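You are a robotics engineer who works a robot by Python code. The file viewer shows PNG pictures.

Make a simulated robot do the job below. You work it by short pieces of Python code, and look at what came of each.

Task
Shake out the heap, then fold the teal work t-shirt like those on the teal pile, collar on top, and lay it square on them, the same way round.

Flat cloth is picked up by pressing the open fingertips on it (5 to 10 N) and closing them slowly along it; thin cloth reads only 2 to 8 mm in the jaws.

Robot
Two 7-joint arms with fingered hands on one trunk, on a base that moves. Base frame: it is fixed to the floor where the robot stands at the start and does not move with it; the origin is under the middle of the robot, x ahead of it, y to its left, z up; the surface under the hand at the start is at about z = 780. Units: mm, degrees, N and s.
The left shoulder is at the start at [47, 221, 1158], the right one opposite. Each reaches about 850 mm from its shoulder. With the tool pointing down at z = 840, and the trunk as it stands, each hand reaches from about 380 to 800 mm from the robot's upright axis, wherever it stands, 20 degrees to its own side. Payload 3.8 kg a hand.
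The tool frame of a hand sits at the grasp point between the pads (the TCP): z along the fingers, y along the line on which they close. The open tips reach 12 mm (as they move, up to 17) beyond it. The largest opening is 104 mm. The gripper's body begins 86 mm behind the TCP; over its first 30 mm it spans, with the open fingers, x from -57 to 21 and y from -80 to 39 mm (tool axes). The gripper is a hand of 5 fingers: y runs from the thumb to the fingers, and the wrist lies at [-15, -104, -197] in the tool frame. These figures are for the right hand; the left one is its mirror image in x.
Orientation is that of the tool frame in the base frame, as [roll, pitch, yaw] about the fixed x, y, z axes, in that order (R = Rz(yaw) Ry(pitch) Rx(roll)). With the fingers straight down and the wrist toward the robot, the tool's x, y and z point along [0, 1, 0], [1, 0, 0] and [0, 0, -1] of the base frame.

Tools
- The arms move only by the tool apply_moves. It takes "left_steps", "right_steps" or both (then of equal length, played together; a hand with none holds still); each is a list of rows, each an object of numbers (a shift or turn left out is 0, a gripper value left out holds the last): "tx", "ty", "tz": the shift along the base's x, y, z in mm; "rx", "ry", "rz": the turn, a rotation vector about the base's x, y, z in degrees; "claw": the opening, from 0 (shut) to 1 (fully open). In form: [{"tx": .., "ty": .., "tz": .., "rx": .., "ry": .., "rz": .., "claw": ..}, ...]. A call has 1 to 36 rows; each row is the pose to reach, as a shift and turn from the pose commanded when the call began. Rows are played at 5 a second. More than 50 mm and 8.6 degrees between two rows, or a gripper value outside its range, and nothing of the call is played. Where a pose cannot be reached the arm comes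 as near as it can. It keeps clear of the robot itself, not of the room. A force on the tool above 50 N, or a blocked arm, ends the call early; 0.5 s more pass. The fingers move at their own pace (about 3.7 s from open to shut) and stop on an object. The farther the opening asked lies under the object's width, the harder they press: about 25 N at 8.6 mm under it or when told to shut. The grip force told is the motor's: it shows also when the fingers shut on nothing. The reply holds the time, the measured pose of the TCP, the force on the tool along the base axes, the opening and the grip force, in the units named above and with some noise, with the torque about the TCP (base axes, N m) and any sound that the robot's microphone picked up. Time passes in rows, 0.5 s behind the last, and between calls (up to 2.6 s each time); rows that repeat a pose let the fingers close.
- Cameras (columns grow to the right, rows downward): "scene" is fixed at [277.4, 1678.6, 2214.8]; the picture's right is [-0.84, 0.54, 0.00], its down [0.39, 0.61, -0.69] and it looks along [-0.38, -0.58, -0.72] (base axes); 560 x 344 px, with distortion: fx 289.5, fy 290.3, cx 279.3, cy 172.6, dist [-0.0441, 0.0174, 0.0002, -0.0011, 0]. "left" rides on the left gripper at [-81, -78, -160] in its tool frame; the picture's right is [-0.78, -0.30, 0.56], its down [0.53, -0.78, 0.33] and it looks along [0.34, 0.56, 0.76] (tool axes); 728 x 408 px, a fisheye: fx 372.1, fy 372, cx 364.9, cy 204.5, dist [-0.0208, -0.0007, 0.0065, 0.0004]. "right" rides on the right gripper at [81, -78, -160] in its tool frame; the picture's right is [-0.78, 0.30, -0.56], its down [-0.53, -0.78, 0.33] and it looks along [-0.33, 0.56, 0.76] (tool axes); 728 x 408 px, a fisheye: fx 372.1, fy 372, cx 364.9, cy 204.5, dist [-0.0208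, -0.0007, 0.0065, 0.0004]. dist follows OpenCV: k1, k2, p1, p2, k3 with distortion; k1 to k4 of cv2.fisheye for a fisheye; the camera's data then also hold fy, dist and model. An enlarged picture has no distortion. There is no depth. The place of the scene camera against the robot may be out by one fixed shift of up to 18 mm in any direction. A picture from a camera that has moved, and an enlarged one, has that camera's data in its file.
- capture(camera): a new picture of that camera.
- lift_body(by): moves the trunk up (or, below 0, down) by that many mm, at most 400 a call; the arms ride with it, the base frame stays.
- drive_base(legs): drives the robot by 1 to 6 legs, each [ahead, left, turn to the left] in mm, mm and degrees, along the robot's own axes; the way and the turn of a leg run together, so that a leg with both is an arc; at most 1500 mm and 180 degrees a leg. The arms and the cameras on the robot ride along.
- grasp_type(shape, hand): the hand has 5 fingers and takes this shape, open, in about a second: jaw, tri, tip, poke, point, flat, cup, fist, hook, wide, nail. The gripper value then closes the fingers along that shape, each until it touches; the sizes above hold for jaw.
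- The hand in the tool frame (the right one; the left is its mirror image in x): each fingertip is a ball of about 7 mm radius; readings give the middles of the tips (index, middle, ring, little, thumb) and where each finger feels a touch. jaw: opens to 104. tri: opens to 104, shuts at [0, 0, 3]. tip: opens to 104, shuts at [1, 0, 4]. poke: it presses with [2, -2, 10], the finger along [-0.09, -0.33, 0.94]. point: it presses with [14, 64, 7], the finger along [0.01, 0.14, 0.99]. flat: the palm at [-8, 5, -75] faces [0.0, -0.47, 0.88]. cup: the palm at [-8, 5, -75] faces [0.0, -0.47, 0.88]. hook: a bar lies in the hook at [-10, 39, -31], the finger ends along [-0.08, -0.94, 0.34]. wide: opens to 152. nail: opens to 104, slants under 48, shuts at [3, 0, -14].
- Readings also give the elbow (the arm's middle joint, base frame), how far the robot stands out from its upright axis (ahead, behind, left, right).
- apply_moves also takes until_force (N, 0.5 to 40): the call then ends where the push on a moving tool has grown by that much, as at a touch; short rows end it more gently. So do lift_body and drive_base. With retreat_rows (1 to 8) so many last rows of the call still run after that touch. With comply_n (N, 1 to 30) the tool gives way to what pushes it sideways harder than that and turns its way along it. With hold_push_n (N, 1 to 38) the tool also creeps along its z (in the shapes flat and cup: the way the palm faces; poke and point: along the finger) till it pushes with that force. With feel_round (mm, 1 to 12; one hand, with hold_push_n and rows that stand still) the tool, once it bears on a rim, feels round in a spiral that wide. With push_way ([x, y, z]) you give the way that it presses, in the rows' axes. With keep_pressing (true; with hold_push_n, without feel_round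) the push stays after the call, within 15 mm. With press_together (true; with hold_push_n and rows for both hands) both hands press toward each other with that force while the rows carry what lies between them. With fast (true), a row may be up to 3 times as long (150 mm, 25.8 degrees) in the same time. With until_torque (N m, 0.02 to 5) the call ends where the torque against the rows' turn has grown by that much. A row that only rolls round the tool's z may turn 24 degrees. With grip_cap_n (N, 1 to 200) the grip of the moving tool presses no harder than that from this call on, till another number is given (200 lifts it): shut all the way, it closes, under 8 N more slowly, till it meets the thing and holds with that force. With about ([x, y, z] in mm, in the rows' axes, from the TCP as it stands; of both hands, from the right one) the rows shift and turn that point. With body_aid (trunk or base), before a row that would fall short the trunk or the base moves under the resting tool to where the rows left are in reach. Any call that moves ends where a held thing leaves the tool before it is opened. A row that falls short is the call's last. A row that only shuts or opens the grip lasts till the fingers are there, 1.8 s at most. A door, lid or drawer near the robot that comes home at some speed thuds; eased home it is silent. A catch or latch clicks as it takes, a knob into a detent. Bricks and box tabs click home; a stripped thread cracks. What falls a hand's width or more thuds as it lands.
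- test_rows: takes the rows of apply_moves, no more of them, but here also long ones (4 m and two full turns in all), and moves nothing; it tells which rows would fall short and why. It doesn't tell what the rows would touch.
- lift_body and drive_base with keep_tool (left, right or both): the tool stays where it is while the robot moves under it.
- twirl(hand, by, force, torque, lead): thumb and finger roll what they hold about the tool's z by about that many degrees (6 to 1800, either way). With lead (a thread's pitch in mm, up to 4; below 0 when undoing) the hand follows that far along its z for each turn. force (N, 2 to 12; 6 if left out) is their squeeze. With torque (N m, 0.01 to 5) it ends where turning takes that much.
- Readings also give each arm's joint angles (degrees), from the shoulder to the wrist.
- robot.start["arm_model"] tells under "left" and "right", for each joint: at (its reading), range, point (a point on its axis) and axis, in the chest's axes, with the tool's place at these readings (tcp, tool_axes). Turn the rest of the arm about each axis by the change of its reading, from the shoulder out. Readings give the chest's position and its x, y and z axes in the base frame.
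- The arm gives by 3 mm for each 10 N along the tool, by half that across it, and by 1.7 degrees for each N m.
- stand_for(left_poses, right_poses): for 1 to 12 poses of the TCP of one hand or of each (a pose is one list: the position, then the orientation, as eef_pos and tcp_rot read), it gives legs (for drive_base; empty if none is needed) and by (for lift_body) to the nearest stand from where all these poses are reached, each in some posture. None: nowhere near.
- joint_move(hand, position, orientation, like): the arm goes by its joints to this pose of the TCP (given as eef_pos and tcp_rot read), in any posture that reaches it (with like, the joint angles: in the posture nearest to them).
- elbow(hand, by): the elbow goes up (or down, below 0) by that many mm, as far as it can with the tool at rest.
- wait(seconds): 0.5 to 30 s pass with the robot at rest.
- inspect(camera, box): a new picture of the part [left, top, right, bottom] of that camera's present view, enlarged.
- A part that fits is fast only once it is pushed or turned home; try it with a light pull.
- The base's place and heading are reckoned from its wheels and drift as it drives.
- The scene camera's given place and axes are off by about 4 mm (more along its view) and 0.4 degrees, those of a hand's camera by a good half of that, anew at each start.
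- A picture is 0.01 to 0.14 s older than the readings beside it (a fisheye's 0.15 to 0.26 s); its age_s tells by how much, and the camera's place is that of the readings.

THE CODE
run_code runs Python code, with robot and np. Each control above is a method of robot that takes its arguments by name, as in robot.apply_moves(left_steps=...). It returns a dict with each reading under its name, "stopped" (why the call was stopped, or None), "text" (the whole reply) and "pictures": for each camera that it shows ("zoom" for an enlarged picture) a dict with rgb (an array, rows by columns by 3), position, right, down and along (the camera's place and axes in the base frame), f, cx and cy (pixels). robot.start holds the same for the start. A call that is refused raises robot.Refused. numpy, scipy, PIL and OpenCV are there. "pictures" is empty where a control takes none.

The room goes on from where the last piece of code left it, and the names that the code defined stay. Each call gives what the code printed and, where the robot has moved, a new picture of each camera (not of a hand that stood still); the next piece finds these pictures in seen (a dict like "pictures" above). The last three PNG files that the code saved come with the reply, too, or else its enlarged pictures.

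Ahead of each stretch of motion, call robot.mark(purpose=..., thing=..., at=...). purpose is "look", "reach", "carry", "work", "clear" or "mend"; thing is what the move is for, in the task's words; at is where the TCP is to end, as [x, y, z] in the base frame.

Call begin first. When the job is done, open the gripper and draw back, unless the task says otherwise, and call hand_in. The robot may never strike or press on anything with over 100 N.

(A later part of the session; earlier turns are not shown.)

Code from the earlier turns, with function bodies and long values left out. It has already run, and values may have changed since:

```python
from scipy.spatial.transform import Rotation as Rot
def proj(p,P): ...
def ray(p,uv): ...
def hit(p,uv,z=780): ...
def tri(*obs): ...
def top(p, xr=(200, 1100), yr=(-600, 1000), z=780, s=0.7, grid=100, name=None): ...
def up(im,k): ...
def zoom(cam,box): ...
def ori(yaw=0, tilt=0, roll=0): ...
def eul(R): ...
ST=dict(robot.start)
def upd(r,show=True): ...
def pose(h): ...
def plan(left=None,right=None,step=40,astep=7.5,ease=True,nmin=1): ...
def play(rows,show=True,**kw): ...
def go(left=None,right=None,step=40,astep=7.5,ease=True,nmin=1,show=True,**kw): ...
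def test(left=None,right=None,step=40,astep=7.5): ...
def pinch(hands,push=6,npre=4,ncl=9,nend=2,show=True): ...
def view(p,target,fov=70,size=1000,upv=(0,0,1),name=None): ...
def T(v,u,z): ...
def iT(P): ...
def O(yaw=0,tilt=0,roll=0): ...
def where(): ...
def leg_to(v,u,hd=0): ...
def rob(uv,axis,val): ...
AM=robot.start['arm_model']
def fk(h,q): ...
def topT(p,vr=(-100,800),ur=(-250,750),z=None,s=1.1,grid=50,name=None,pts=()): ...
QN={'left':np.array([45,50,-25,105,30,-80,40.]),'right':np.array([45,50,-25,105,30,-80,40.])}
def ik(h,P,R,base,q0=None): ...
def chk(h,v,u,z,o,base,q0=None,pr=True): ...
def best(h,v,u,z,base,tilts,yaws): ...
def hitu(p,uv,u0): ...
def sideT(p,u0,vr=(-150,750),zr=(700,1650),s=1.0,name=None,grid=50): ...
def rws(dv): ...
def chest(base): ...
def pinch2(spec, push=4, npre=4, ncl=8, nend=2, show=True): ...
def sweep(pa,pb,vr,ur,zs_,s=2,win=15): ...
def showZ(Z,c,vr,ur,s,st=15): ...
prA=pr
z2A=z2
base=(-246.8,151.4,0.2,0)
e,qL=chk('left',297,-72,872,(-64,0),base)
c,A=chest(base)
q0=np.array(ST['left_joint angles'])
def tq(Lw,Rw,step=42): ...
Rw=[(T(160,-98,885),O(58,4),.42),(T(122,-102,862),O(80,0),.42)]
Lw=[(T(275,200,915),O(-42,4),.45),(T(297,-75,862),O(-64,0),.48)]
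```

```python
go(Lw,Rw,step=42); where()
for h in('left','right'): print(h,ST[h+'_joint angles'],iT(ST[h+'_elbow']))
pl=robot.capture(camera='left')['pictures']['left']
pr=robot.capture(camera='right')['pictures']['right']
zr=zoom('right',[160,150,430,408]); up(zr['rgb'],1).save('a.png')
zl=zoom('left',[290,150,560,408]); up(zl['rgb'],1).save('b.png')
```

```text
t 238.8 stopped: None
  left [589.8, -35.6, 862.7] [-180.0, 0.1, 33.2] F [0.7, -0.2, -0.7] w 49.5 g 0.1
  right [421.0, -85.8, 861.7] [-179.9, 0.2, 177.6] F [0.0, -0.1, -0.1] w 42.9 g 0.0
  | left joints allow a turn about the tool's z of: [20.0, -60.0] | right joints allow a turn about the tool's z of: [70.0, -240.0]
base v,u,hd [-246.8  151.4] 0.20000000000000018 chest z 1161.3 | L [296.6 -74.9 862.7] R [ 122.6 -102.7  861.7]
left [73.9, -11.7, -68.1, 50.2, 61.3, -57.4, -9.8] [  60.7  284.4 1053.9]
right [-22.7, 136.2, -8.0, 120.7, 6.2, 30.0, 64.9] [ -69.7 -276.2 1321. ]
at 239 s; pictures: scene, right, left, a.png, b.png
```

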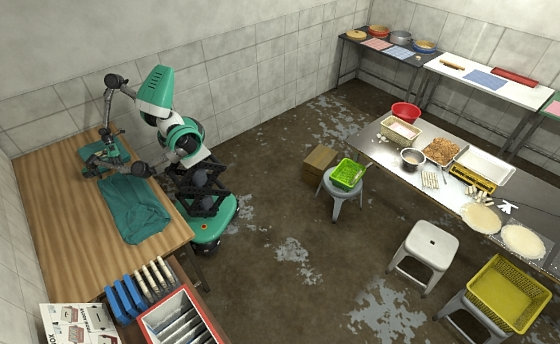

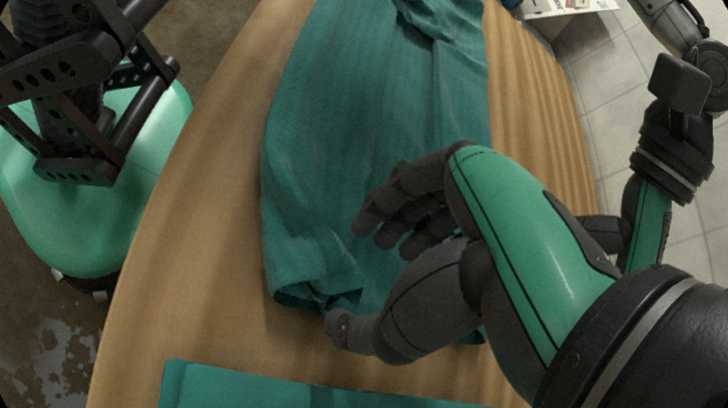

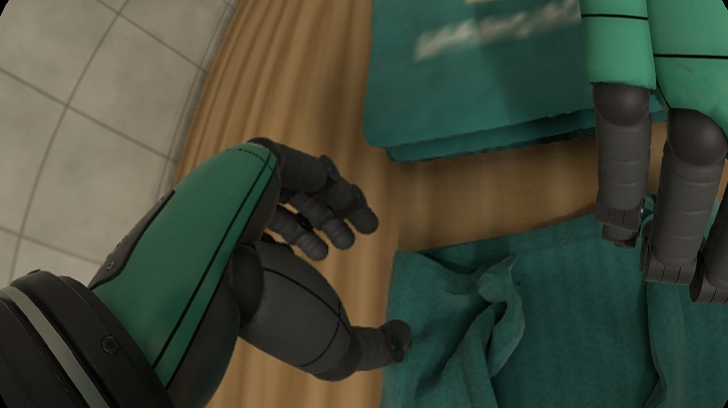

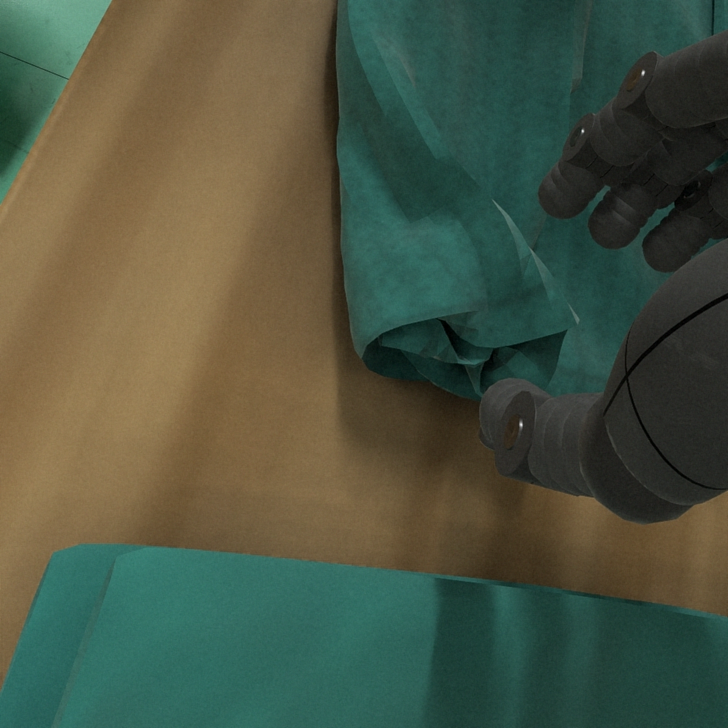

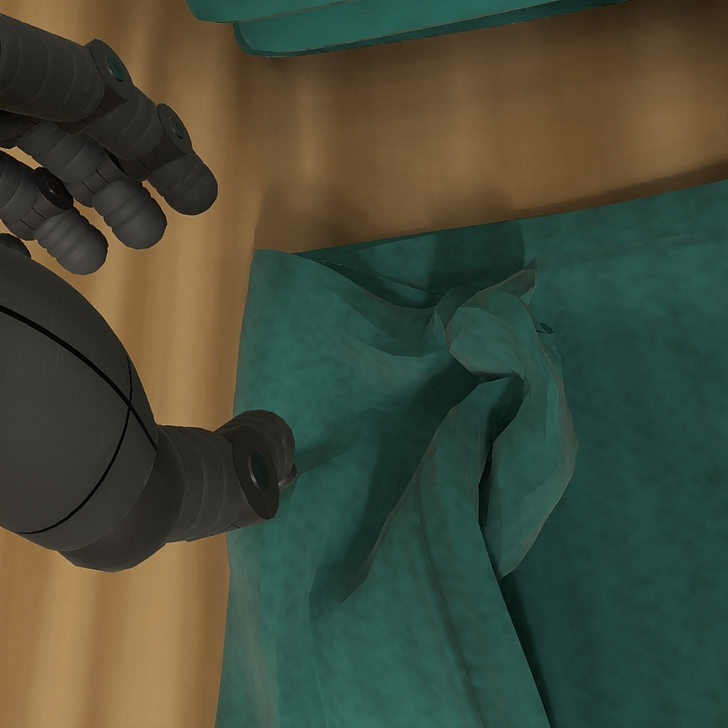

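```python
for n,a,b in [('tip',(400,390),(578,321)),('foldtop',(274,543),(440,319)),('foldtop2',(274,543),(385,332)),('corner',(217,648),(363,357)),('ridge',(163,400),(495,200))]:
    X,e=tri((z2A,a),(zr,b)); print(n,iT(X),np.round(e,1))
for n,a,b in [('farcorner',(660,209),(255,250)),('fartip',(533,278),(535,262))]:
    X,e=tri((z2A,a),(zl,b)); print(n,iT(X),np.round(e,1))
vr=(70,340);ur=(-140,0)
res=sweep(prA,pr,vr,ur,np.arange(780,835,1.5))
Lw=[(T(295,-88,796),None,None),(T(303,-30,880),None,None),(T(310,130,1020),None,None)]
Rw=[(T(120,-100,803),None,None),(T(90,-35,880),None,None),(T(75,130,1020),None,None)]
tq(Lw,Rw)
```

```text
tip [153.4 -93.5 826.4] [0.9 0.9]
foldtop [ 115.2 -103.3  816.1] [1.1 1.1]
foldtop2 [ 116.  -104.8  791.7] [7.6 7.6]
corner [ 102.3 -114.7  796.9] [0.3 0.3]
ridge [115.1 -64.4 822.1] [4.3 4.3]
farcorner [ 324.  -105.2  788.6] [0.9 0.9]
fartip [234.9 -93.5 795.8] [0.5 0.5]
11 ['every row is in reach']
at 239 s; pictures: scene
```

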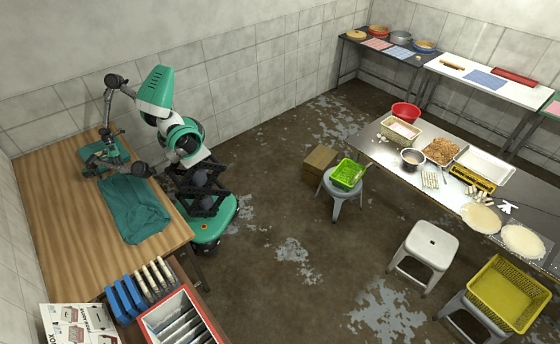

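```python
Lw=[(T(293,-90,796),None,None),(T(303,-30,880),None,None),(T(310,130,1030),O(-75,0),None),(T(312,300,830),O(-85,-10),None),(T(312,290,800),O(-85,0),None),(T(312,120,1050),O(-85,0),None)]
Rw=[(T(128,-88,815),None,None),(T(90,-35,880),None,None),(T(75,130,1030),O(85,0),None),(T(75,300,830),O(88,10),None),(T(75,310,800),O(88,0),None),(T(75,120,1050),O(88,0),None)]
tq(Lw[:4],Rw[:4],step=48)
tq(Lw,Rw,step=48)
```

```text
17 ['right hand would fall short: row 14, 15, 16, 17 (row 14: joint 2, 7 at its end (1 is at the shoulder); short by 46.0 mm and 2.0 degrees; another posture of the arm reaches the last pose; with body_aid the robot looks for a place from which the rows are in reach)']
34 ['right hand would fall short: row 17, 18, 19, 20, 21, 22, 23, 24, 25, 26, 27, 28, 29, 30, 31 (row 17: joint 2, 7 at its end (1 is at the shoulder); short by 29.0 mm and 1.0 degrees; another posture of the arm reaches the last pose; with body_aid the robot looks for a place from which the rows are in reach)']
at 239 s; pictures: scene
```

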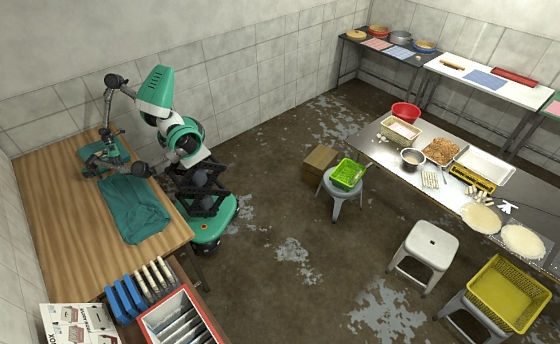

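```python
def selfmotion(h,q,n=60,d=2.):
    q=np.array(q,float); c,A=chest(base); t0,R0,_,_=fk(h,q); prev=None
    for i in range(n):
        t,Rr,pts,axs=fk(h,q)
        J=np.vstack([np.cross(axs,t-pts).T,200*axs.T])*np.pi/180
        nv=np.linalg.svd(J)[2][-1]
        if prev is None:
            t2,_,p2,_=fk(h,q+nv)
            if (A@(p2[3]-pts[3]))[2]>0: nv=-nv
        elif nv@prev<0: nv=-nv
        prev=nv
        e=np.r_[t0-t,200*Rot.from_matrix(R0@Rr.T).as_rotvec()]
        if i%4==0: print(np.round(q),iT(c+A@pts[3]))
        q=q+nv*d*2+np.linalg.pinv(J)@e
selfmotion('right',ST['right_joint angles'],n=72)
```

```text
[-23. 136.  -8. 121.   6.  30.  65.] [ -68.7 -274.3 1322.6]
[-22. 131.  -6. 121.  -5.  30.  74.] [ -80.5 -291.8 1308.3]
[-21. 126.  -4. 121. -17.  31.  84.] [ -92.4 -308.  1291.5]
[-20. 120.  -2. 121. -28.  33.  93.] [-104.9 -323.2 1271.5]
[-20. 113.   0. 121. -39.  36. 102.] [-118.3 -337.2 1247. ]
[-21. 106.   5. 121. -50.  41. 109.] [-132.4 -349.1 1217.2]
[-25.  99.  12. 121. -58.  46. 115.] [-144.9 -356.6 1186.5]
[-35.  96.  23. 121. -62.  49. 117.] [-151.2 -359.  1168.8]
[-45.  94.  35. 121. -64.  50. 118.] [-153.9 -359.6 1160.5]
[-56.  93.  46. 121. -65.  51. 118.] [-155.4 -359.9 1155.6]
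[-68.  93.  58. 121. -66.  52. 119.] [-156.5 -360.  1152.2]
[-79.  92.  69. 121. -66.  52. 119.] [-157.3 -360.  1149.6]
[-90.  92.  80. 121. -66.  53. 119.] [-158.  -360.1 1147.3]
[-101.   92.   92.  121.  -67.   53.  119.] [-158.6 -360.1 1145.2]
[-112.   92.  103.  121.  -67.   53.  120.] [-159.2 -360.1 1143.1]
[-124.   93.  115.  121.  -68.   54.  120.] [-159.9 -360.  1140.7]
[-135.   93.  126.  121.  -68.   54.  120.] [-160.8 -360.  1137.9]
[-146.   93.  138.  121.  -69.   55.  120.] [-161.9 -359.8 1134.1]
at 239 s; pictures: none, as the robot has not moved
```

```python
q0=np.array(ST['right_joint angles']); c,A=chest(base)
for qi in ([0,62,-10,118,88,-65,-55],[20,70,-30,118,80,-50,-35],[-15,75,5,120,80,-50,-35]):
    e,qR=chk('right',124,-95,862,(80,0),base,qi)
    for s in np.linspace(0,1,7):
        t,Rr,pts,axs=fk('right',q0+(qR-q0)*s); print('  ',round(s,2),iT(c+A@t),np.round((A@Rr)[:,2],2),'elbow',iT(c+A@pts[3]))
```

```text
right (124, -95, 862) (80, 0) (-246.8, 151.4, 0.2, 0) err 0 [  3.  53.   3. 121.  87. -85. -53.] elbow [-182. -305.  983.]
   0.0 [ 123.5 -100.2  864.2] [ 0. -0. -1.] elbow [ -68.7 -274.3 1322.6]
   0.17 [ 215.4 -113.9  888.3] [ 0.4  0.  -0.9] elbow [-104.8 -317.6 1283.1]
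   0.33 [ 262.1 -161.9  903.8] [ 0.5 -0.1 -0.8] elbow [-137.3 -346.9 1231.3]
   0.5 [ 259.4 -201.9  892.1] [ 0.4 -0.3 -0.8] elbow [-163.1 -360.6 1170.7]
   0.67 [ 223.8 -201.2  865.1] [ 0.3 -0.3 -0.9] elbow [-179.6 -357.9 1105.8]
   0.83 [ 174.9 -157.8  849.3] [ 0.1 -0.2 -1. ] elbow [-185.8 -338.9 1041.5]
   1.0 [124.1 -94.9 862. ] [-0. -0. -1.] elbow [-181.9 -304.7  982.6]
right (124, -95, 862) (80, 0) (-246.8, 151.4, 0.2, 0) err 0 [  3.  63.  -1. 121.  93. -76. -53.] elbow [-180. -329. 1022.]
   0.0 [ 123.5 -100.2  864.2] [ 0. -0. -1.] elbow [ -68.7 -274.3 1322.6]
   0.17 [ 209.8 -113.5  886.4] [ 0.3  0.  -0.9] elbow [-101.8 -313.4 1288.9]
   0.33 [ 254.8 -158.2  899.9] [ 0.5 -0.1 -0.9] elbow [-131.8 -341.6 1244.9]
   0.5 [ 253.9 -195.9  889.1] [ 0.4 -0.2 -0.9] elbow [-156.1 -357.8 1192.9]
   0.67 [ 221.1 -196.6  864.2] [ 0.3 -0.3 -0.9] elbow [-172.8 -361.2 1136.1]
   0.83 [ 174.1 -156.5  849.3] [ 0.1 -0.2 -1. ] elbow [-180.7 -351.6 1078.1]
   1.0 [124.1 -95.  861.9] [-0. -0. -1.] elbow [-179.7 -329.5 1022.4]
right (124, -95, 862) (80, 0) (-246.8, 151.4, 0.2, 0) err 0 [  3.  57.   2. 121.  89. -81. -53.] elbow [-181. -316.  998.]
   0.0 [ 123.5 -100.2  864.2] [ 0. -0. -1.] elbow [ -68.7 -274.3 1322.6]
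   0.17 [ 213.1 -113.6  887.4] [ 0.4  0.  -0.9] elbow [-103.5 -315.9 1285.4]
   0.33 [ 259.1 -160.2  902. ] [ 0.5 -0.1 -0.8] elbow [-135.  -344.9 1236.8]
   0.5 [ 257.2 -199.1  890.7] [ 0.4 -0.3 -0.9] elbow [-160.2 -359.7 1179.7]
   0.67 [ 222.8 -199.   864.6] [ 0.3 -0.3 -0.9] elbow [-176.9 -359.6 1118.1]
   0.83 [ 174.6 -157.1  849.2] [ 0.1 -0.2 -1. ] elbow [-184.  -344.7 1056.2]
   1.0 [124.1 -94.9 862. ] [-0. -0. -1.] elbow [-181.5 -315.6  998.3]
at 239 s; pictures: none, as the robot has not moved
```

```python
def ikloc(h,P,R,q):
    q=np.array(q,float); c,A=chest(base)
    for it in range(200):
        t,Rr,pts,axs=fk(h,q); e=np.r_[A.T@(P-c)-t,200*Rot.from_matrix(A.T@R@Rr.T).as_rotvec()]
        J=np.vstack([np.cross(axs,t-pts).T,200*axs.T])*np.pi/180
        dq=J.T@np.linalg.solve(J@J.T+.05*np.eye(6),e); q+=dq*min(1,2/np.abs(dq).max())
    return q
for (v,u,z,y,t) in [(100,-125,905,80,-15),(110,-130,905,80,0),(130,-110,905,70,-20)]:
    qs=ikloc('right',T(v,u,z),O(y,t),q0); print('start',np.round(qs))
    e,qR=chk('right',110,-105,900,(80,0),base,[3,63,-1,121,93,-76,-53])
    for s in np.linspace(0,1,7):
        t_,Rr,pts,axs=fk('right',qs+(qR-qs)*s); print('  ',round(s,2),iT(c+A@t_),np.round((A@Rr)[:,2],2))
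```

```text
start [-13. 154. -13. 128.   6.  29.  74.]
right (110, -105, 900) (80, 0) (-246.8, 151.4, 0.2, 0) err 0 [  3.  48.  12. 125.  87. -95. -51.] elbow [-184. -291.  965.]
   0.0 [ 100. -125.  905.] [-0.  -0.3 -1. ]
   0.17 [ 200.7 -104.4  927.7] [ 0.4 -0.1 -0.9]
   0.33 [ 259.6 -136.1  955.6] [ 0.6 -0.2 -0.8]
   0.5 [ 264.1 -179.2  951.9] [ 0.5 -0.3 -0.8]
   0.67 [ 227.2 -189.5  922.3] [ 0.3 -0.3 -0.9]
   0.83 [ 170.5 -157.   898.1] [ 0.1 -0.2 -1. ]
   1.0 [ 110.1 -104.8  900. ] [-0. -0. -1.]
start [-10. 138. -18. 122.   6.  38.  65.]
right (110, -105, 900) (80, 0) (-246.8, 151.4, 0.2, 0) err 0 [  3.  48.  12. 125.  87. -95. -51.] elbow [-184. -291.  965.]
   0.0 [ 110. -130.  905.] [ 0.  0. -1.]
   0.17 [ 211.8 -114.7  924.8] [ 0.4  0.1 -0.9]
   0.33 [ 268.9 -144.5  943.8] [ 0.6 -0.1 -0.8]
   0.5 [ 272.5 -178.7  934.4] [ 0.5 -0.2 -0.8]
   0.67 [ 235.1 -180.9  907.5] [ 0.3 -0.3 -0.9]
   0.83 [ 175.9 -148.2  891.2] [ 0.1 -0.2 -1. ]
   1.0 [ 110.1 -104.8  900. ] [-0. -0. -1.]
start [-18. 164.  -7. 125.  12.  26.  85.]
right (110, -105, 900) (80, 0) (-246.8, 151.4, 0.2, 0) err 0 [  3.  48.  12. 125.  87. -95. -51.] elbow [-184. -291.  965.]
   0.0 [ 130. -110.  905.] [-0.1 -0.3 -0.9]
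   0.17 [ 221.8 -103.5  931.8] [ 0.3 -0.2 -0.9]
   0.33 [ 271.1 -145.7  960.3] [ 0.5 -0.2 -0.8]
   0.5 [ 266.4 -193.4  955.2] [ 0.4 -0.3 -0.8]
   0.67 [ 223.9 -202.6  923.8] [ 0.2 -0.4 -0.9]
   0.83 [ 166.8 -164.8  898.3] [ 0.1 -0.2 -1. ]
   1.0 [ 110.1 -104.8  900. ] [-0. -0. -1.]
at 239 s; pictures: none, as the robot has not moved
```

```python
QNr=QN['right'].copy()
QN['right']=np.array([20,55,-20,115,-95,70,125.])
e,qR=chk('right',125,-96,858,(80,0),base,[3,63,-1,121,-87,76,127])
for s in np.linspace(0,1,7):
    t_,Rr,pts,axs=fk('right',q0+(qR-q0)*s); print('  ',round(s,2),iT(c+A@t_),np.round((A@Rr)[:,2],2))
q=qR
for (v,u,z,o,b) in [(128,-88,815,(80,0),base),(85,-30,900,(82,0),base),(75,100,1020,(85,0),base),(75,200,980,(88,0),base),(75,300,830,(88,0),base),(75,300,800,(88,0),base),(75,300,800,(88,-15),base),(75,150,1140,(88,0),(-247,151,0,100)),(65,-190,1140,(88,0),(-258,-120,-15,100)),(65,-490,840,(88,20),(-258,-150,-26,0))]:
    e,q=chk('right',v,u,z,o,b,q)
QN['right']=QNr
```

```text
right (125, -96, 858) (80, 0) (-246.8, 151.4, 0.2, 0) err 0 [  3.  63.  -1. 120. -87.  75. 126.] elbow [-180. -330. 1024.]
   0.0 [ 123.5 -100.2  864.2] [ 0. -0. -1.]
   0.17 [107.7 -88.5 878.2] [-0.   0.1 -1. ]
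   0.33 [ 94.8 -84.6 884.9] [-0.1  0.2 -1. ]
   0.5 [ 88.5 -85.9 883.4] [-0.1  0.2 -1. ]
   0.67 [ 91.5 -89.7 875.9] [-0.1  0.1 -1. ]
   0.83 [104.4 -93.6 866.1] [-0.   0.1 -1. ]
   1.0 [125.1 -96.  858. ] [-0. -0. -1.]
right (128, -88, 815) (80, 0) (-246.8, 151.4, 0.2, 0) err 0 [  4.  62.  -9. 117. -90.  70. 123.] elbow [-177. -325. 1014.]
right (85, -30, 900) (82, 0) (-246.8, 151.4, 0.2, 0) err 0 [  7.  66.  -5. 134. -88.  74. 140.] elbow [-169. -335. 1036.]
right (75, 100, 1020) (85, 0) (-246.8, 151.4, 0.2, 0) err 1 [  42.   21.  -20.  135. -104.  112.  169.] elbow [ -19. -164.  946.]
right (75, 200, 980) (88, 0) (-246.8, 151.4, 0.2, 0) err 0 [  44.   12.  -39.  127. -119.  104.  169.] elbow [  -8. -112.  939.]
right (75, 300, 830) (88, 0) (-246.8, 151.4, 0.2, 0) err 0 [  35.    7.  -56.  109. -137.   81.  161.] elbow [-49. -80. 906.]
right (75, 300, 800) (88, 0) (-246.8, 151.4, 0.2, 0) err 0 [  32.    7.  -57.  106. -139.   78.  157.] elbow [-62. -82. 898.]
right (75, 300, 800) (88, -15) (-246.8, 151.4, 0.2, 0) err 0 [  40.   -0.  -62.   98. -143.   91.  164.] elbow [-30. -42. 919.]
right (75, 150, 1140) (88, 0) (-247, 151, 0, 100) err 0 [  47.   16.  -30.  125. -106.  109.  169.] elbow [  -7. -135. 1078.]
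right (65, -190, 1140) (88, 0) (-258, -120, -15, 100) err 0 [ 56.  20. -39. 115. -93. 101. 157.] elbow [ -83. -480. 1116.]
right (65, -490, 840) (88, 20) (-258, -150, -26, 0) err 0 [ 39.  35. -26.  81. -79. 101.  93.] elbow [-245. -578.  963.]
at 239 s; pictures: none, as the robot has not moved
```

```python
from scipy.optimize import least_squares
e,qR=chk('right',124,-97,866,(80,0),base,[3,63,-1,121,93,-76,-53])
def path(qa,qb,n=6):
    out=[]
    for s in np.linspace(0,1,n):
        t_,Rr,pts,axs=fk('right',qa+(qb-qa)*s); out.append((iT(c+A@t_),(A@Rr)[:,2]))
    return out
def f(q1):
    r=[]
    for p,zv in path(q0,q1)[1:]+path(q1,qR)[1:-1]:
        r+=list((p-np.array([115,-100,880]))*[1,1,2])+list(60*(zv-[0,0,-1]))
    return np.r_[r,.1*(q1-(q0+qR)/2)]
rg=np.array(AM['right']['range'])
sol=least_squares(f,(q0+qR)/2,bounds=(rg[:,0]+6,rg[:,1]-6)); q1=sol.x; print(np.round(q1))
for p,zv in path(q0,q1)+path(q1,qR): print(p,np.round(zv,2))
```

```text
right (124, -97, 866) (80, 0) (-246.8, 151.4, 0.2, 0) err 0 [  4.  51.   5. 121.  86. -88. -53.] elbow [-181. -297.  973.]
[ -9. 141. -20. 138.  99.   2.  29.]
[ 123.5 -100.2  864.2] [ 0. -0. -1.]
[135.8 -84.3 876.8] [ 0.   0.1 -1. ]
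[144.  -82.  884.5] [ 0.   0.1 -1. ]
[142.8 -88.8 886.4] [-0.   0.1 -1. ]
[129.4 -98.7 883.8] [-0.1  0.1 -1. ]
[ 103.3 -105.4  879.6] [-0.2  0.1 -1. ]
[ 103.3 -105.4  879.6] [-0.2  0.1 -1. ]
[ 112.9 -101.4  872. ] [-0.2  0.  -1. ]
[ 123.8 -100.2  871. ] [-0.1 -0.  -1. ]
[ 131.4 -101.7  872.2] [-0.1 -0.1 -1. ]
[ 132.1 -102.3  871.3] [-0.  -0.1 -1. ]
[124.1 -96.9 866. ] [-0. -0. -1.]
at 239 s; pictures: none, as the robot has not moved
```

```python
t_,Rr,_,_=fk('right',q1); P1=c+A@t_; R1=A@Rr
eul=lambda R:[float(x) for x in Rot.from_matrix(R).as_euler('xyz',degrees=True)]
robot.mark(purpose='reach',thing='near hem corner of the t-shirt',at=list(T(128,-88,815)))
try:
    upd(robot.joint_move(hand='right',position=[float(x) for x in P1],orientation=eul(R1),like=[float(x) for x in q1]))
    print(ST['right_joint angles'])
    qa=np.array(ST['right_joint angles'])
    dev=[p for p,zv in path(qa,qR,7)]; print(np.round(dev))
    if max(np.linalg.norm(p-np.array([120,-100,875])) for p in dev)<45:
        upd(robot.joint_move(hand='right',position=[float(x) for x in T(126,-93,862)],orientation=eul(O(80,0)),like=[float(x) for x in qR]))
except robot.Refused as ex: print('refused',ex)
where()
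for h in('left','right'): print(h,ST[h+'_joint angles'],iT(ST[h+'_elbow']))
```

```text
t 240.9 stopped: None
  left [590.0, -35.4, 862.2] [179.8, 0.0, 33.2] F [0.2, 0.1, -0.8] w 49.5 g 0.1
  right [402.2, -91.6, 879.9] [-173.3, -10.4, 116.9] F [0.1, 0.2, -0.2] w 42.9 g 0.0
[-3.9, 131.1, -19.9, 138.2, 84.2, -7.9, 38.5]
[[ 104. -103.  881.]
 [ 119. -104.  876.]
 [ 130. -105.  873.]
 [ 137. -106.  873.]
 [ 138. -107.  872.]
 [ 134. -104.  870.]
 [ 124.  -97.  866.]]
t 243.9 stopped: None
  left [589.8, -35.4, 861.9] [179.8, 0.0, 33.2] F [0.3, 0.1, -1.0] w 49.5 g 0.1
  right [423.3, -75.8, 862.4] [-179.8, 0.1, 177.5] F [0.0, 0.2, 0.0] w 42.9 g 0.0
base v,u,hd [-246.8  151.4] 0.20000000000000018 chest z 1162.4 | L [296.6 -74.8 861.9] R [126.2 -93.1 862.4]
left [73.6, -11.7, -68.1, 50.1, 61.2, -57.0, -10.0] [  60.6  284.5 1054.1]
right [4.9, 50.8, 2.7, 120.6, 85.0, -86.7, -52.9] [-178.4 -298.3  972.8]
at 244 s; pictures: scene, right
```

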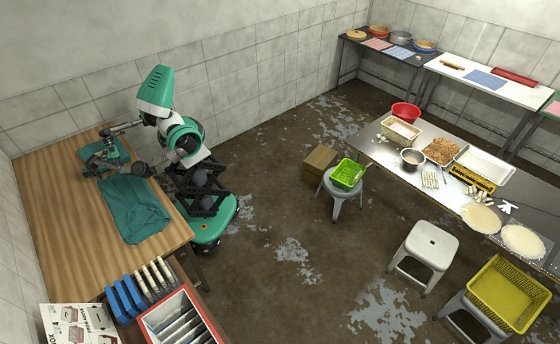

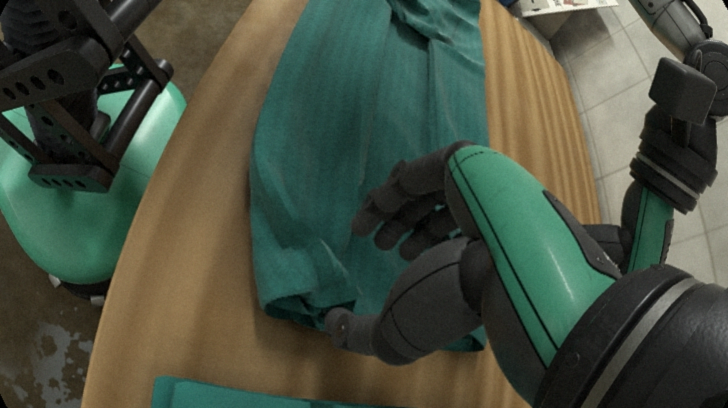

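```python
robot.mark(purpose='reach',thing='hem corners of the t-shirt',at=list(T(293,-90,796)))
Lw=[(T(293,-90,801),O(-64,0),.48)]; Rw=[(T(130,-88,813),O(80,6),.42)]
if tq(Lw,Rw,22):
    go(Lw,Rw,step=22)
    up(zoom('right',[200,130,470,400])['rgb'],1).save('a.png')
    up(zoom('left',[270,130,540,400])['rgb'],1).save('b.png')
```

```text
5 ['every row is in reach']
t 245.2 stopped: None
  left [588.0, -50.9, 801.3] [-179.7, 0.1, 33.3] F [0.4, 0.0, -0.6] w 49.5 g 0.1
  right [426.8, -70.2, 812.8] [173.8, 0.0, 177.5] F [0.1, 0.3, 0.0] w 42.9 g 0.1
  | left joints allow a turn about the tool's z of: [0.0, -50.0] | right joints allow a turn about the tool's z of: [160.0, -120.0]
at 245 s; pictures: scene, right, left, a.png, b.png
```

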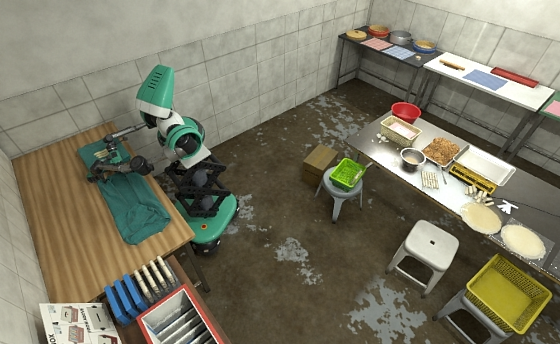

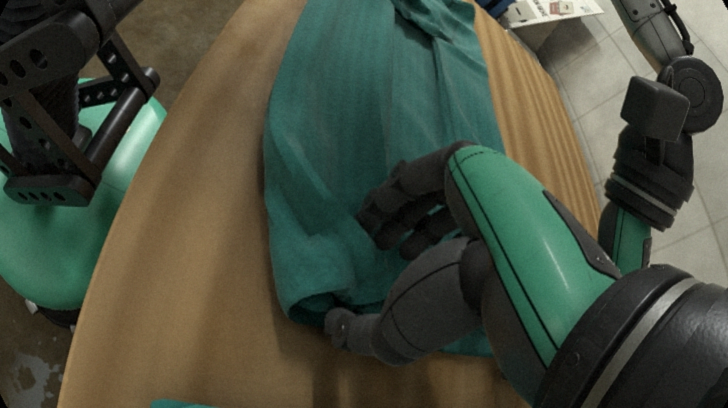

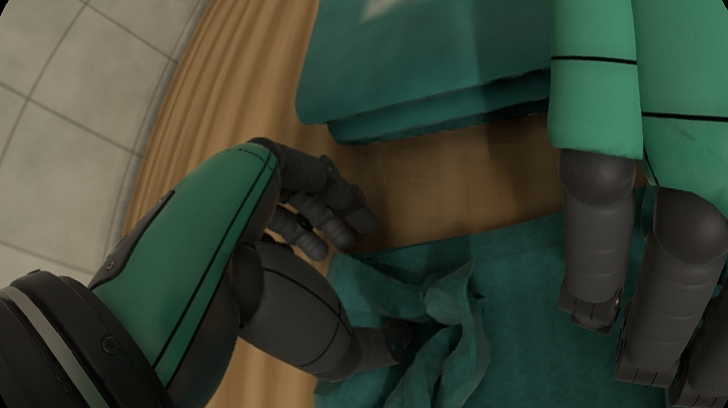

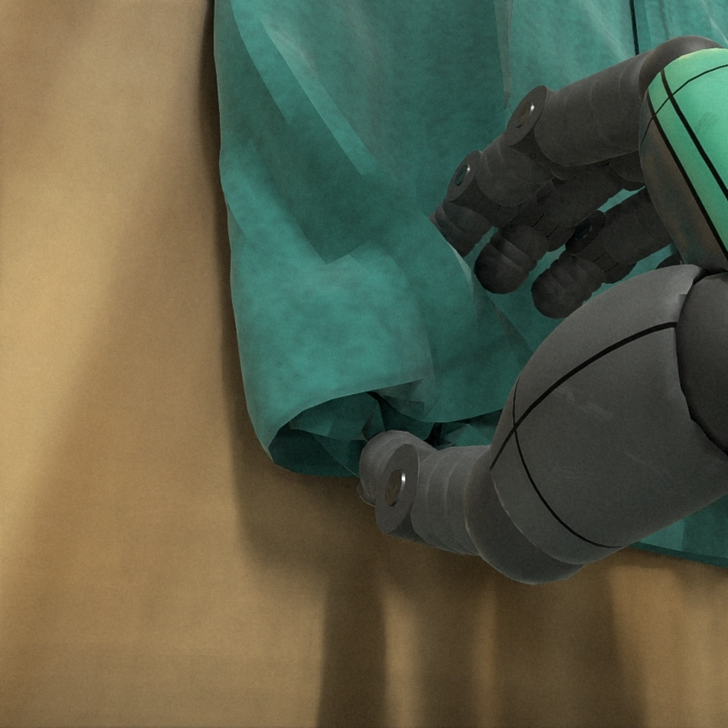

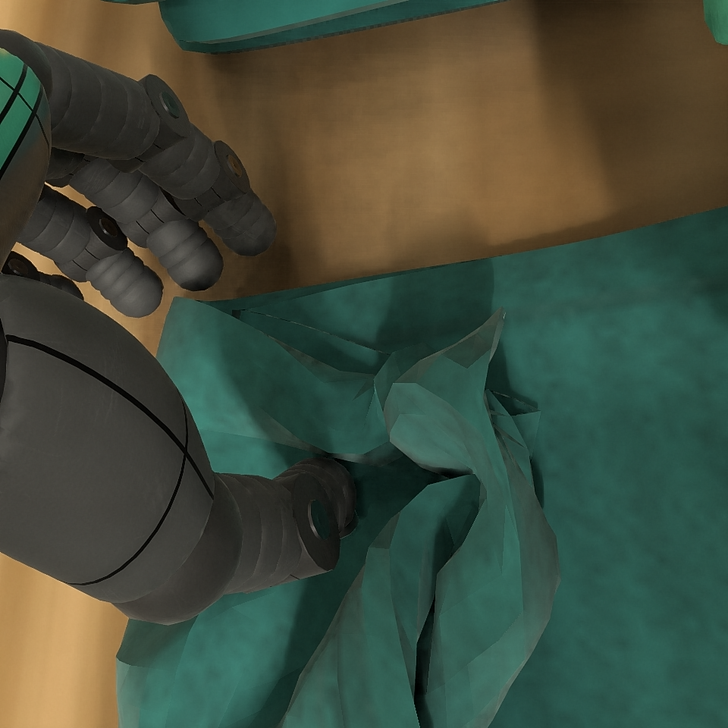

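```python
go(None,[(T(128,-90,811),None,0.)],nmin=9,ease=False)
pinch(['left'],push=6,npre=3)
where()
up(zoom('right',[200,130,470,400])['rgb'],1).save('a.png')
up(zoom('left',[270,130,540,400])['rgb'],1).save('b.png')
```

```text
t 248.3 stopped: None
  left [588.1, -50.7, 801.2] [-179.7, 0.1, 33.3] F [0.5, 0.1, -0.6] w 49.5 g 0.0
  right [424.4, -72.6, 811.2] [173.9, 0.0, 177.5] F [0.1, 0.1, 0.1] w 7.4 g 25.5
  | right joints allow a turn about the tool's z of: [160.0, -150.0]
t 253.7 stopped: None
  left [588.1, -51.7, 795.6] [-180.0, 0.2, 33.3] F [-0.6, 0.2, 6.2] w 10.5 g 25.3
  right [423.9, -72.5, 811.5] [173.9, 0.1, 177.5] F [0.3, 0.2, 0.0] w 2.0 g 24.9
  | left joints allow a turn about the tool's z of: [0.0, -50.0]
base v,u,hd [-246.8  151.4] 0.20000000000000018 chest z 1161.2 | L [292.8 -90.7 795.6] R [127.3 -89.9 811.5]
at 254 s; pictures: scene, right, left, a.png, b.png
```

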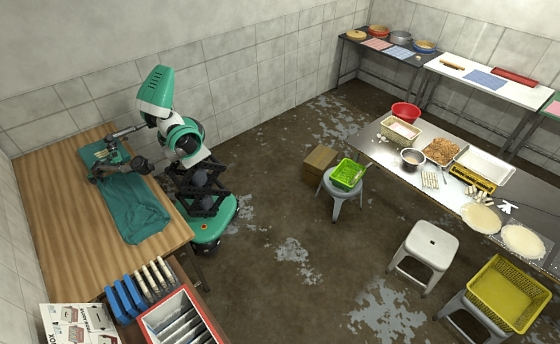

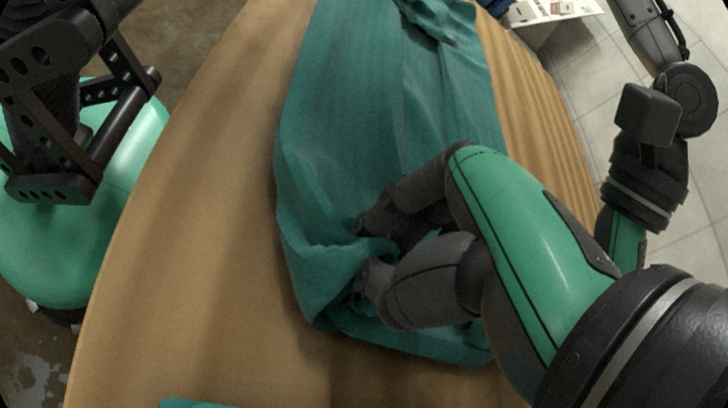

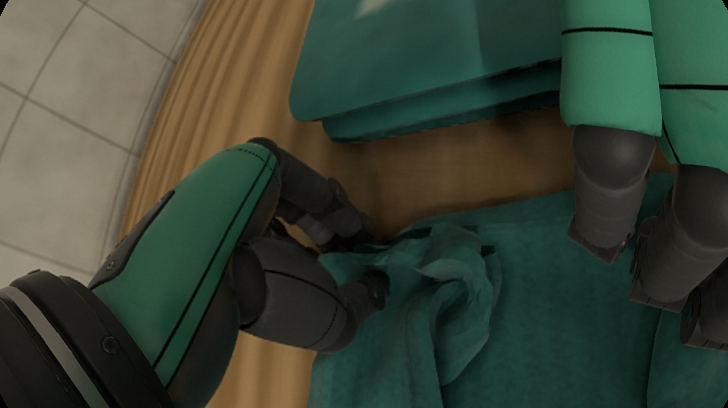

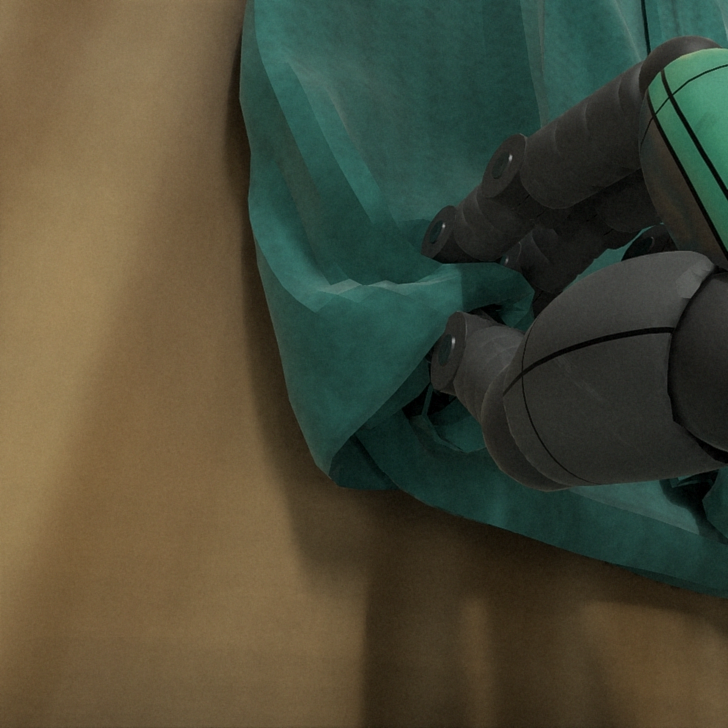

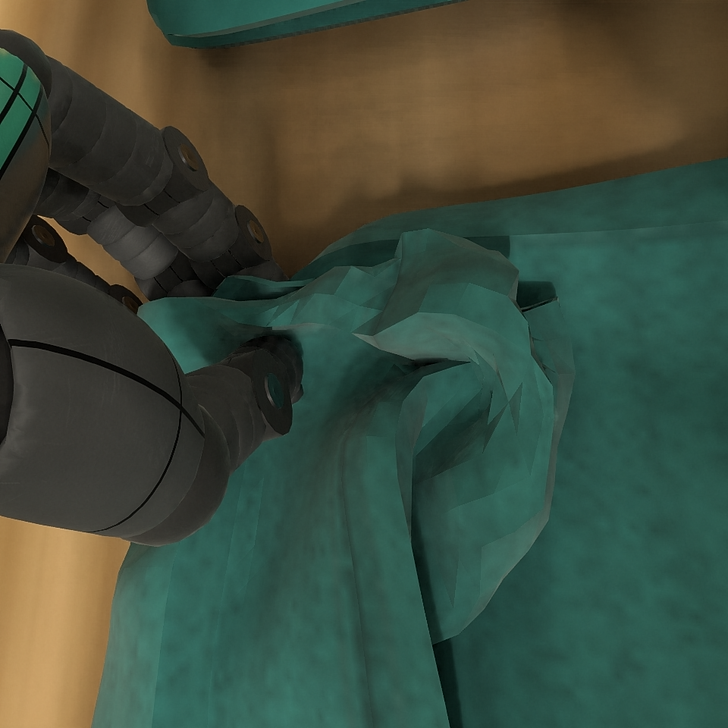

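```python
robot.mark(purpose='work',thing='t-shirt: fold the hem up to the shoulders',at=list(T(308,110,1022)))
Lw=[(T(297,-72,835),O(-66,0),None),(T(303,-10,925),O(-72,0),None)]
Rw=[(T(110,-72,845),O(82,2),None),(T(82,-10,928),O(85,0),None)]
Lall=Lw+[(T(308,110,1022),O(-80,0),None),(T(310,200,950),O(-84,0),None),(T(312,292,835),O(-85,0),None)]
Rall=Rw+[(T(76,110,1022),O(87,0),None),(T(75,200,950),O(88,0),None),(T(75,292,835),O(88,0),None)]
if tq(Lall,Rall,40):
    go(Lw,Rw,step=30); where()
    z=zoom('scene',[66,128,184,262]); up(z['rgb'],2).save('a.png')
```

```text
16 ['every row is in reach']
t 255.6 stopped: None
  left [588.0, 30.2, 922.2] [180.0, -0.5, 25.8] F [-0.3, 0.0, -1.1] w 5.9 g 25.2
  right [369.3, 0.9, 927.6] [-180.0, -0.1, -177.8] F [0.8, 0.3, -0.4] w 2.0 g 24.8
  | left joints allow a turn about the tool's z of: [30.0, -110.0] | right joints allow a turn about the tool's z of: [20.0, -170.0]
base v,u,hd [-246.8  151.4] 0.20000000000000018 chest z 1161.8 | L [303.4  -9.5 922.2] R [ 82.7 -10.  927.6]
at 256 s; pictures: scene, right, left, a.png
```

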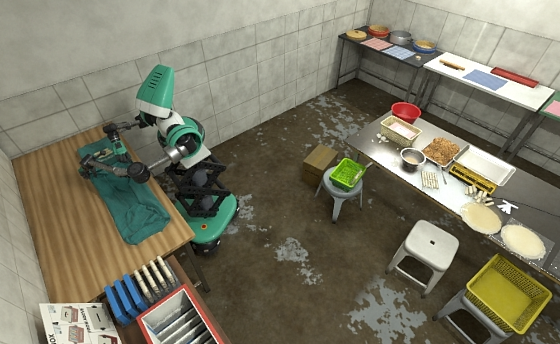

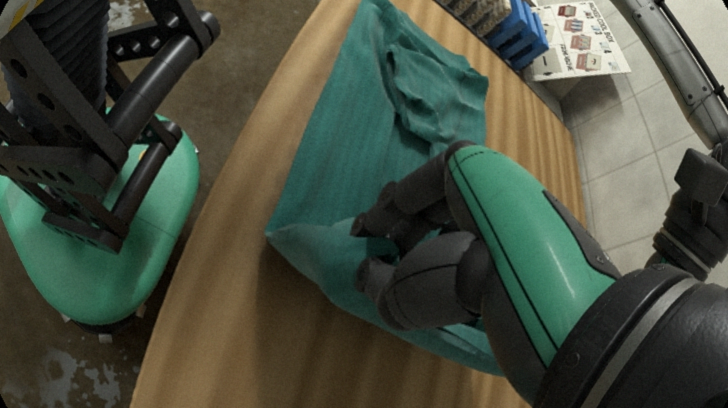

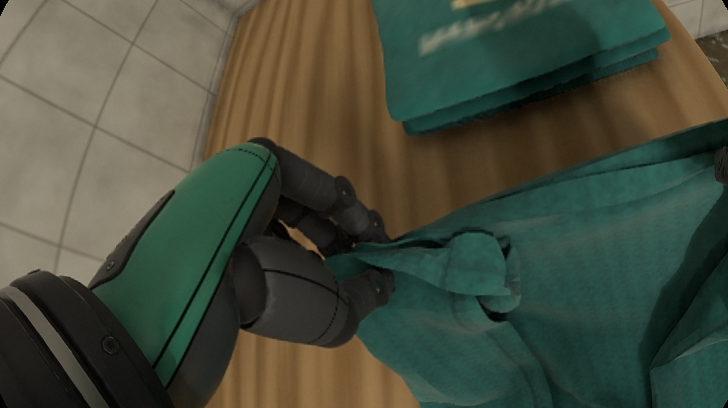

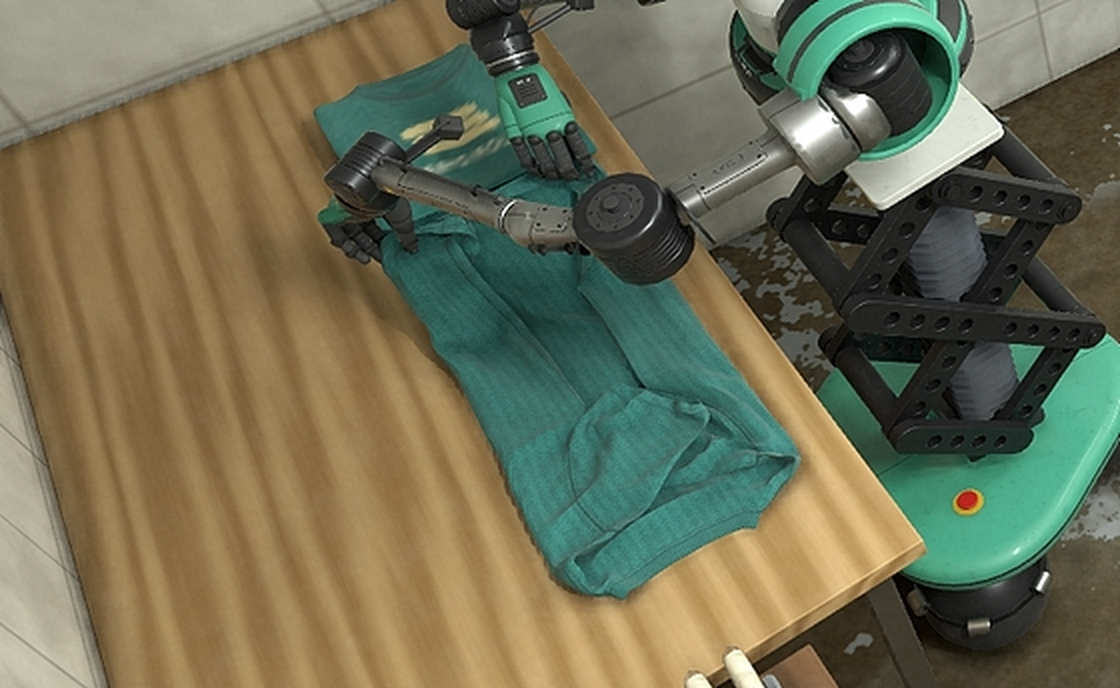

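```python
pr=seen['right']
for zz in(900,915,930): print(iT(hit(pr,(268,234),zz)))
Lw=[(T(305,45,980),O(-76,0),None),(T(307,115,1015),O(-80,0),None)]
Rw=[(T(86,45,982),O(86,0),None),(T(88,115,1015),O(87,0),None)]
go(Lw,Rw,step=36)
robot.mark(purpose='work',thing='t-shirt: fold the hem up to the shoulders',at=list(T(308,300,1015)))
upd(robot.drive_base(legs=[leg_to(-247,336,0)])); where()
z=zoom('scene',[66,128,184,262]); up(z['rgb'],2).save('a.png')
topT(z,(-100,650),(-300,650),s=1.1,name='b.png')
```

```text
[ 36.5  -1.5 900. ]
[ 33.2  -7.9 915. ]
[ 29.9 -14.2 930. ]
t 257.8 stopped: None
  left [575.6, 154.9, 1014.9] [-179.9, 0.1, 17.7] F [0.4, -0.4, -1.2] w 4.3 g 24.9
  right [357.4, 125.7, 1015.5] [179.7, -0.3, -175.2] F [0.3, 0.2, -0.4] w 2.0 g 24.8
  | left joints allow a turn about the tool's z of: [50.0, -170.0] | right joints allow a turn about the tool's z of: [40.0, -170.0]
t 260.0 stopped: None
  left [548.8, 341.3, 1014.6] [-179.9, 0.2, 17.8] F [0.0, 0.1, -1.0] w 4.3 g 24.8
  right [331.6, 311.5, 1015.0] [-179.9, -0.2, -175.2] F [0.3, 0.3, -0.3] w 2.0 g 24.6
base v,u,hd [-252.4  337.9] 0.40000000000000036 chest z 1162.3 | L [ 305.1  304.1 1014.6] R [  85.9  302.9 1015. ]
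at 260 s; pictures: scene, right, left, a.png, b.png
```

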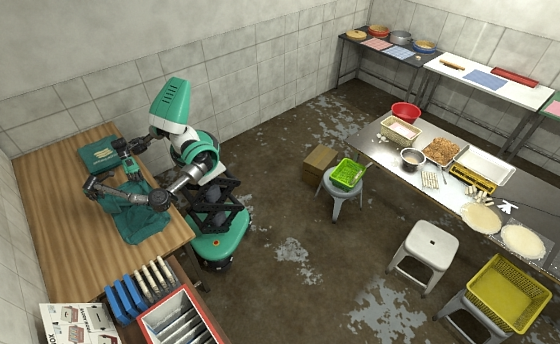

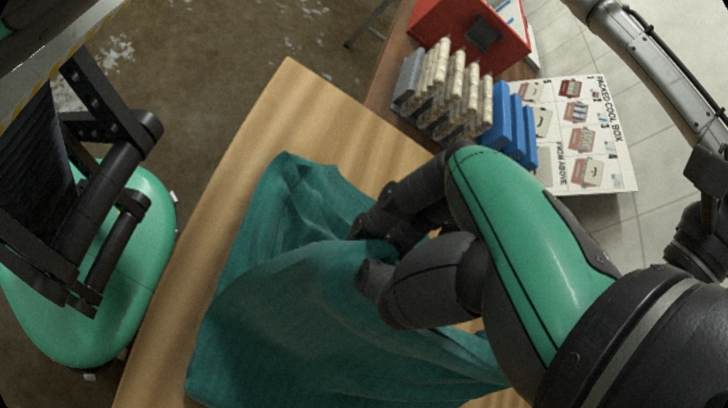

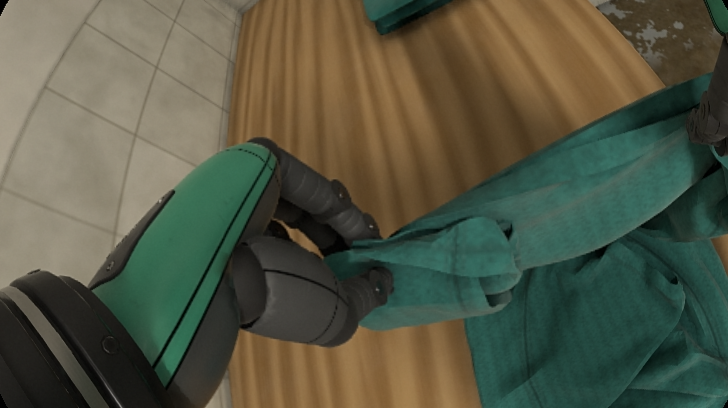

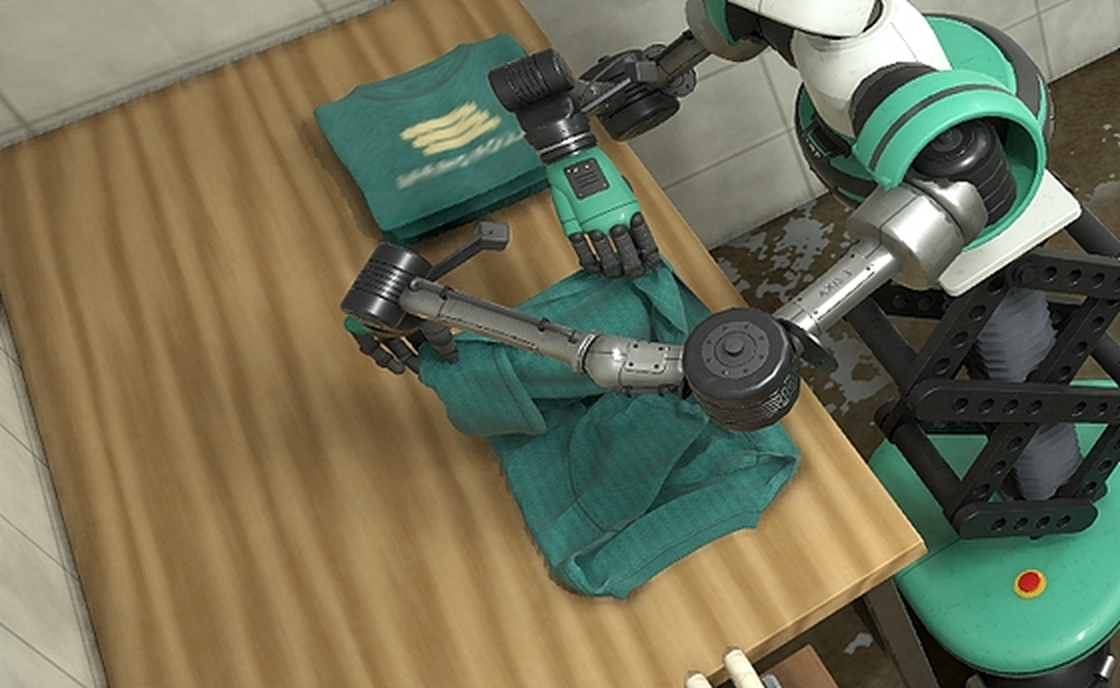

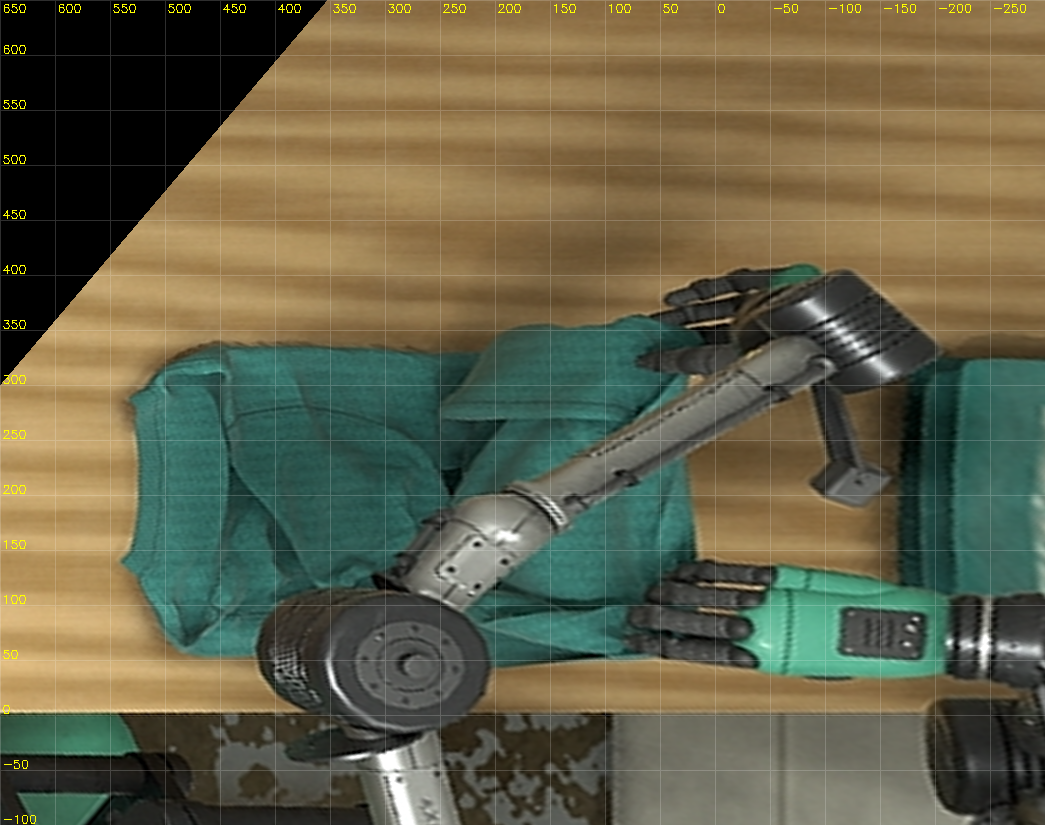

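```python
robot.mark(purpose='work',thing='t-shirt: fold the hem up to the shoulders',at=list(T(310,475,835)))
Lw=[(T(308,375,955),O(-83,-3),None),(T(310,452,865),O(-85,-8),None)]
Rw=[(T(90,375,955),O(88,-3),None),(T(93,452,865),O(88,-8),None)]
Lw=[(T(308,375,955),O(-83,3),None),(T(310,452,865),O(-85,10),None)]
if tq(Lw,Rw,32):
    go(Lw,Rw,step=32); where()
    z=zoom('scene',[80,150,190,262]); up(z['rgb'],2).save('a.png')
    topT(z,(-100,500),(0,650),s=1.5,name='b.png')
```

```text
9 ['every row is in reach']
t 262.8 stopped: None
  left [534.7, 487.6, 864.9] [170.2, 0.2, 12.3] F [0.3, -0.4, -1.1] w 4.3 g 24.9
  right [319.7, 459.3, 864.8] [-172.2, 0.0, -174.4] F [0.2, 0.2, -0.4] w 2.0 g 25.5
  | left joints allow a turn about the tool's z of: [70.0, -220.0] | right joints allow a turn about the tool's z of: [80.0, -130.0]
base v,u,hd [-252.5  337.7] 0.40000000000000036 chest z 1163.0 | L [310.2 451.  864.9] R [ 93.4 451.  864.8]
at 263 s; pictures: scene, right, left, a.png, b.png
```

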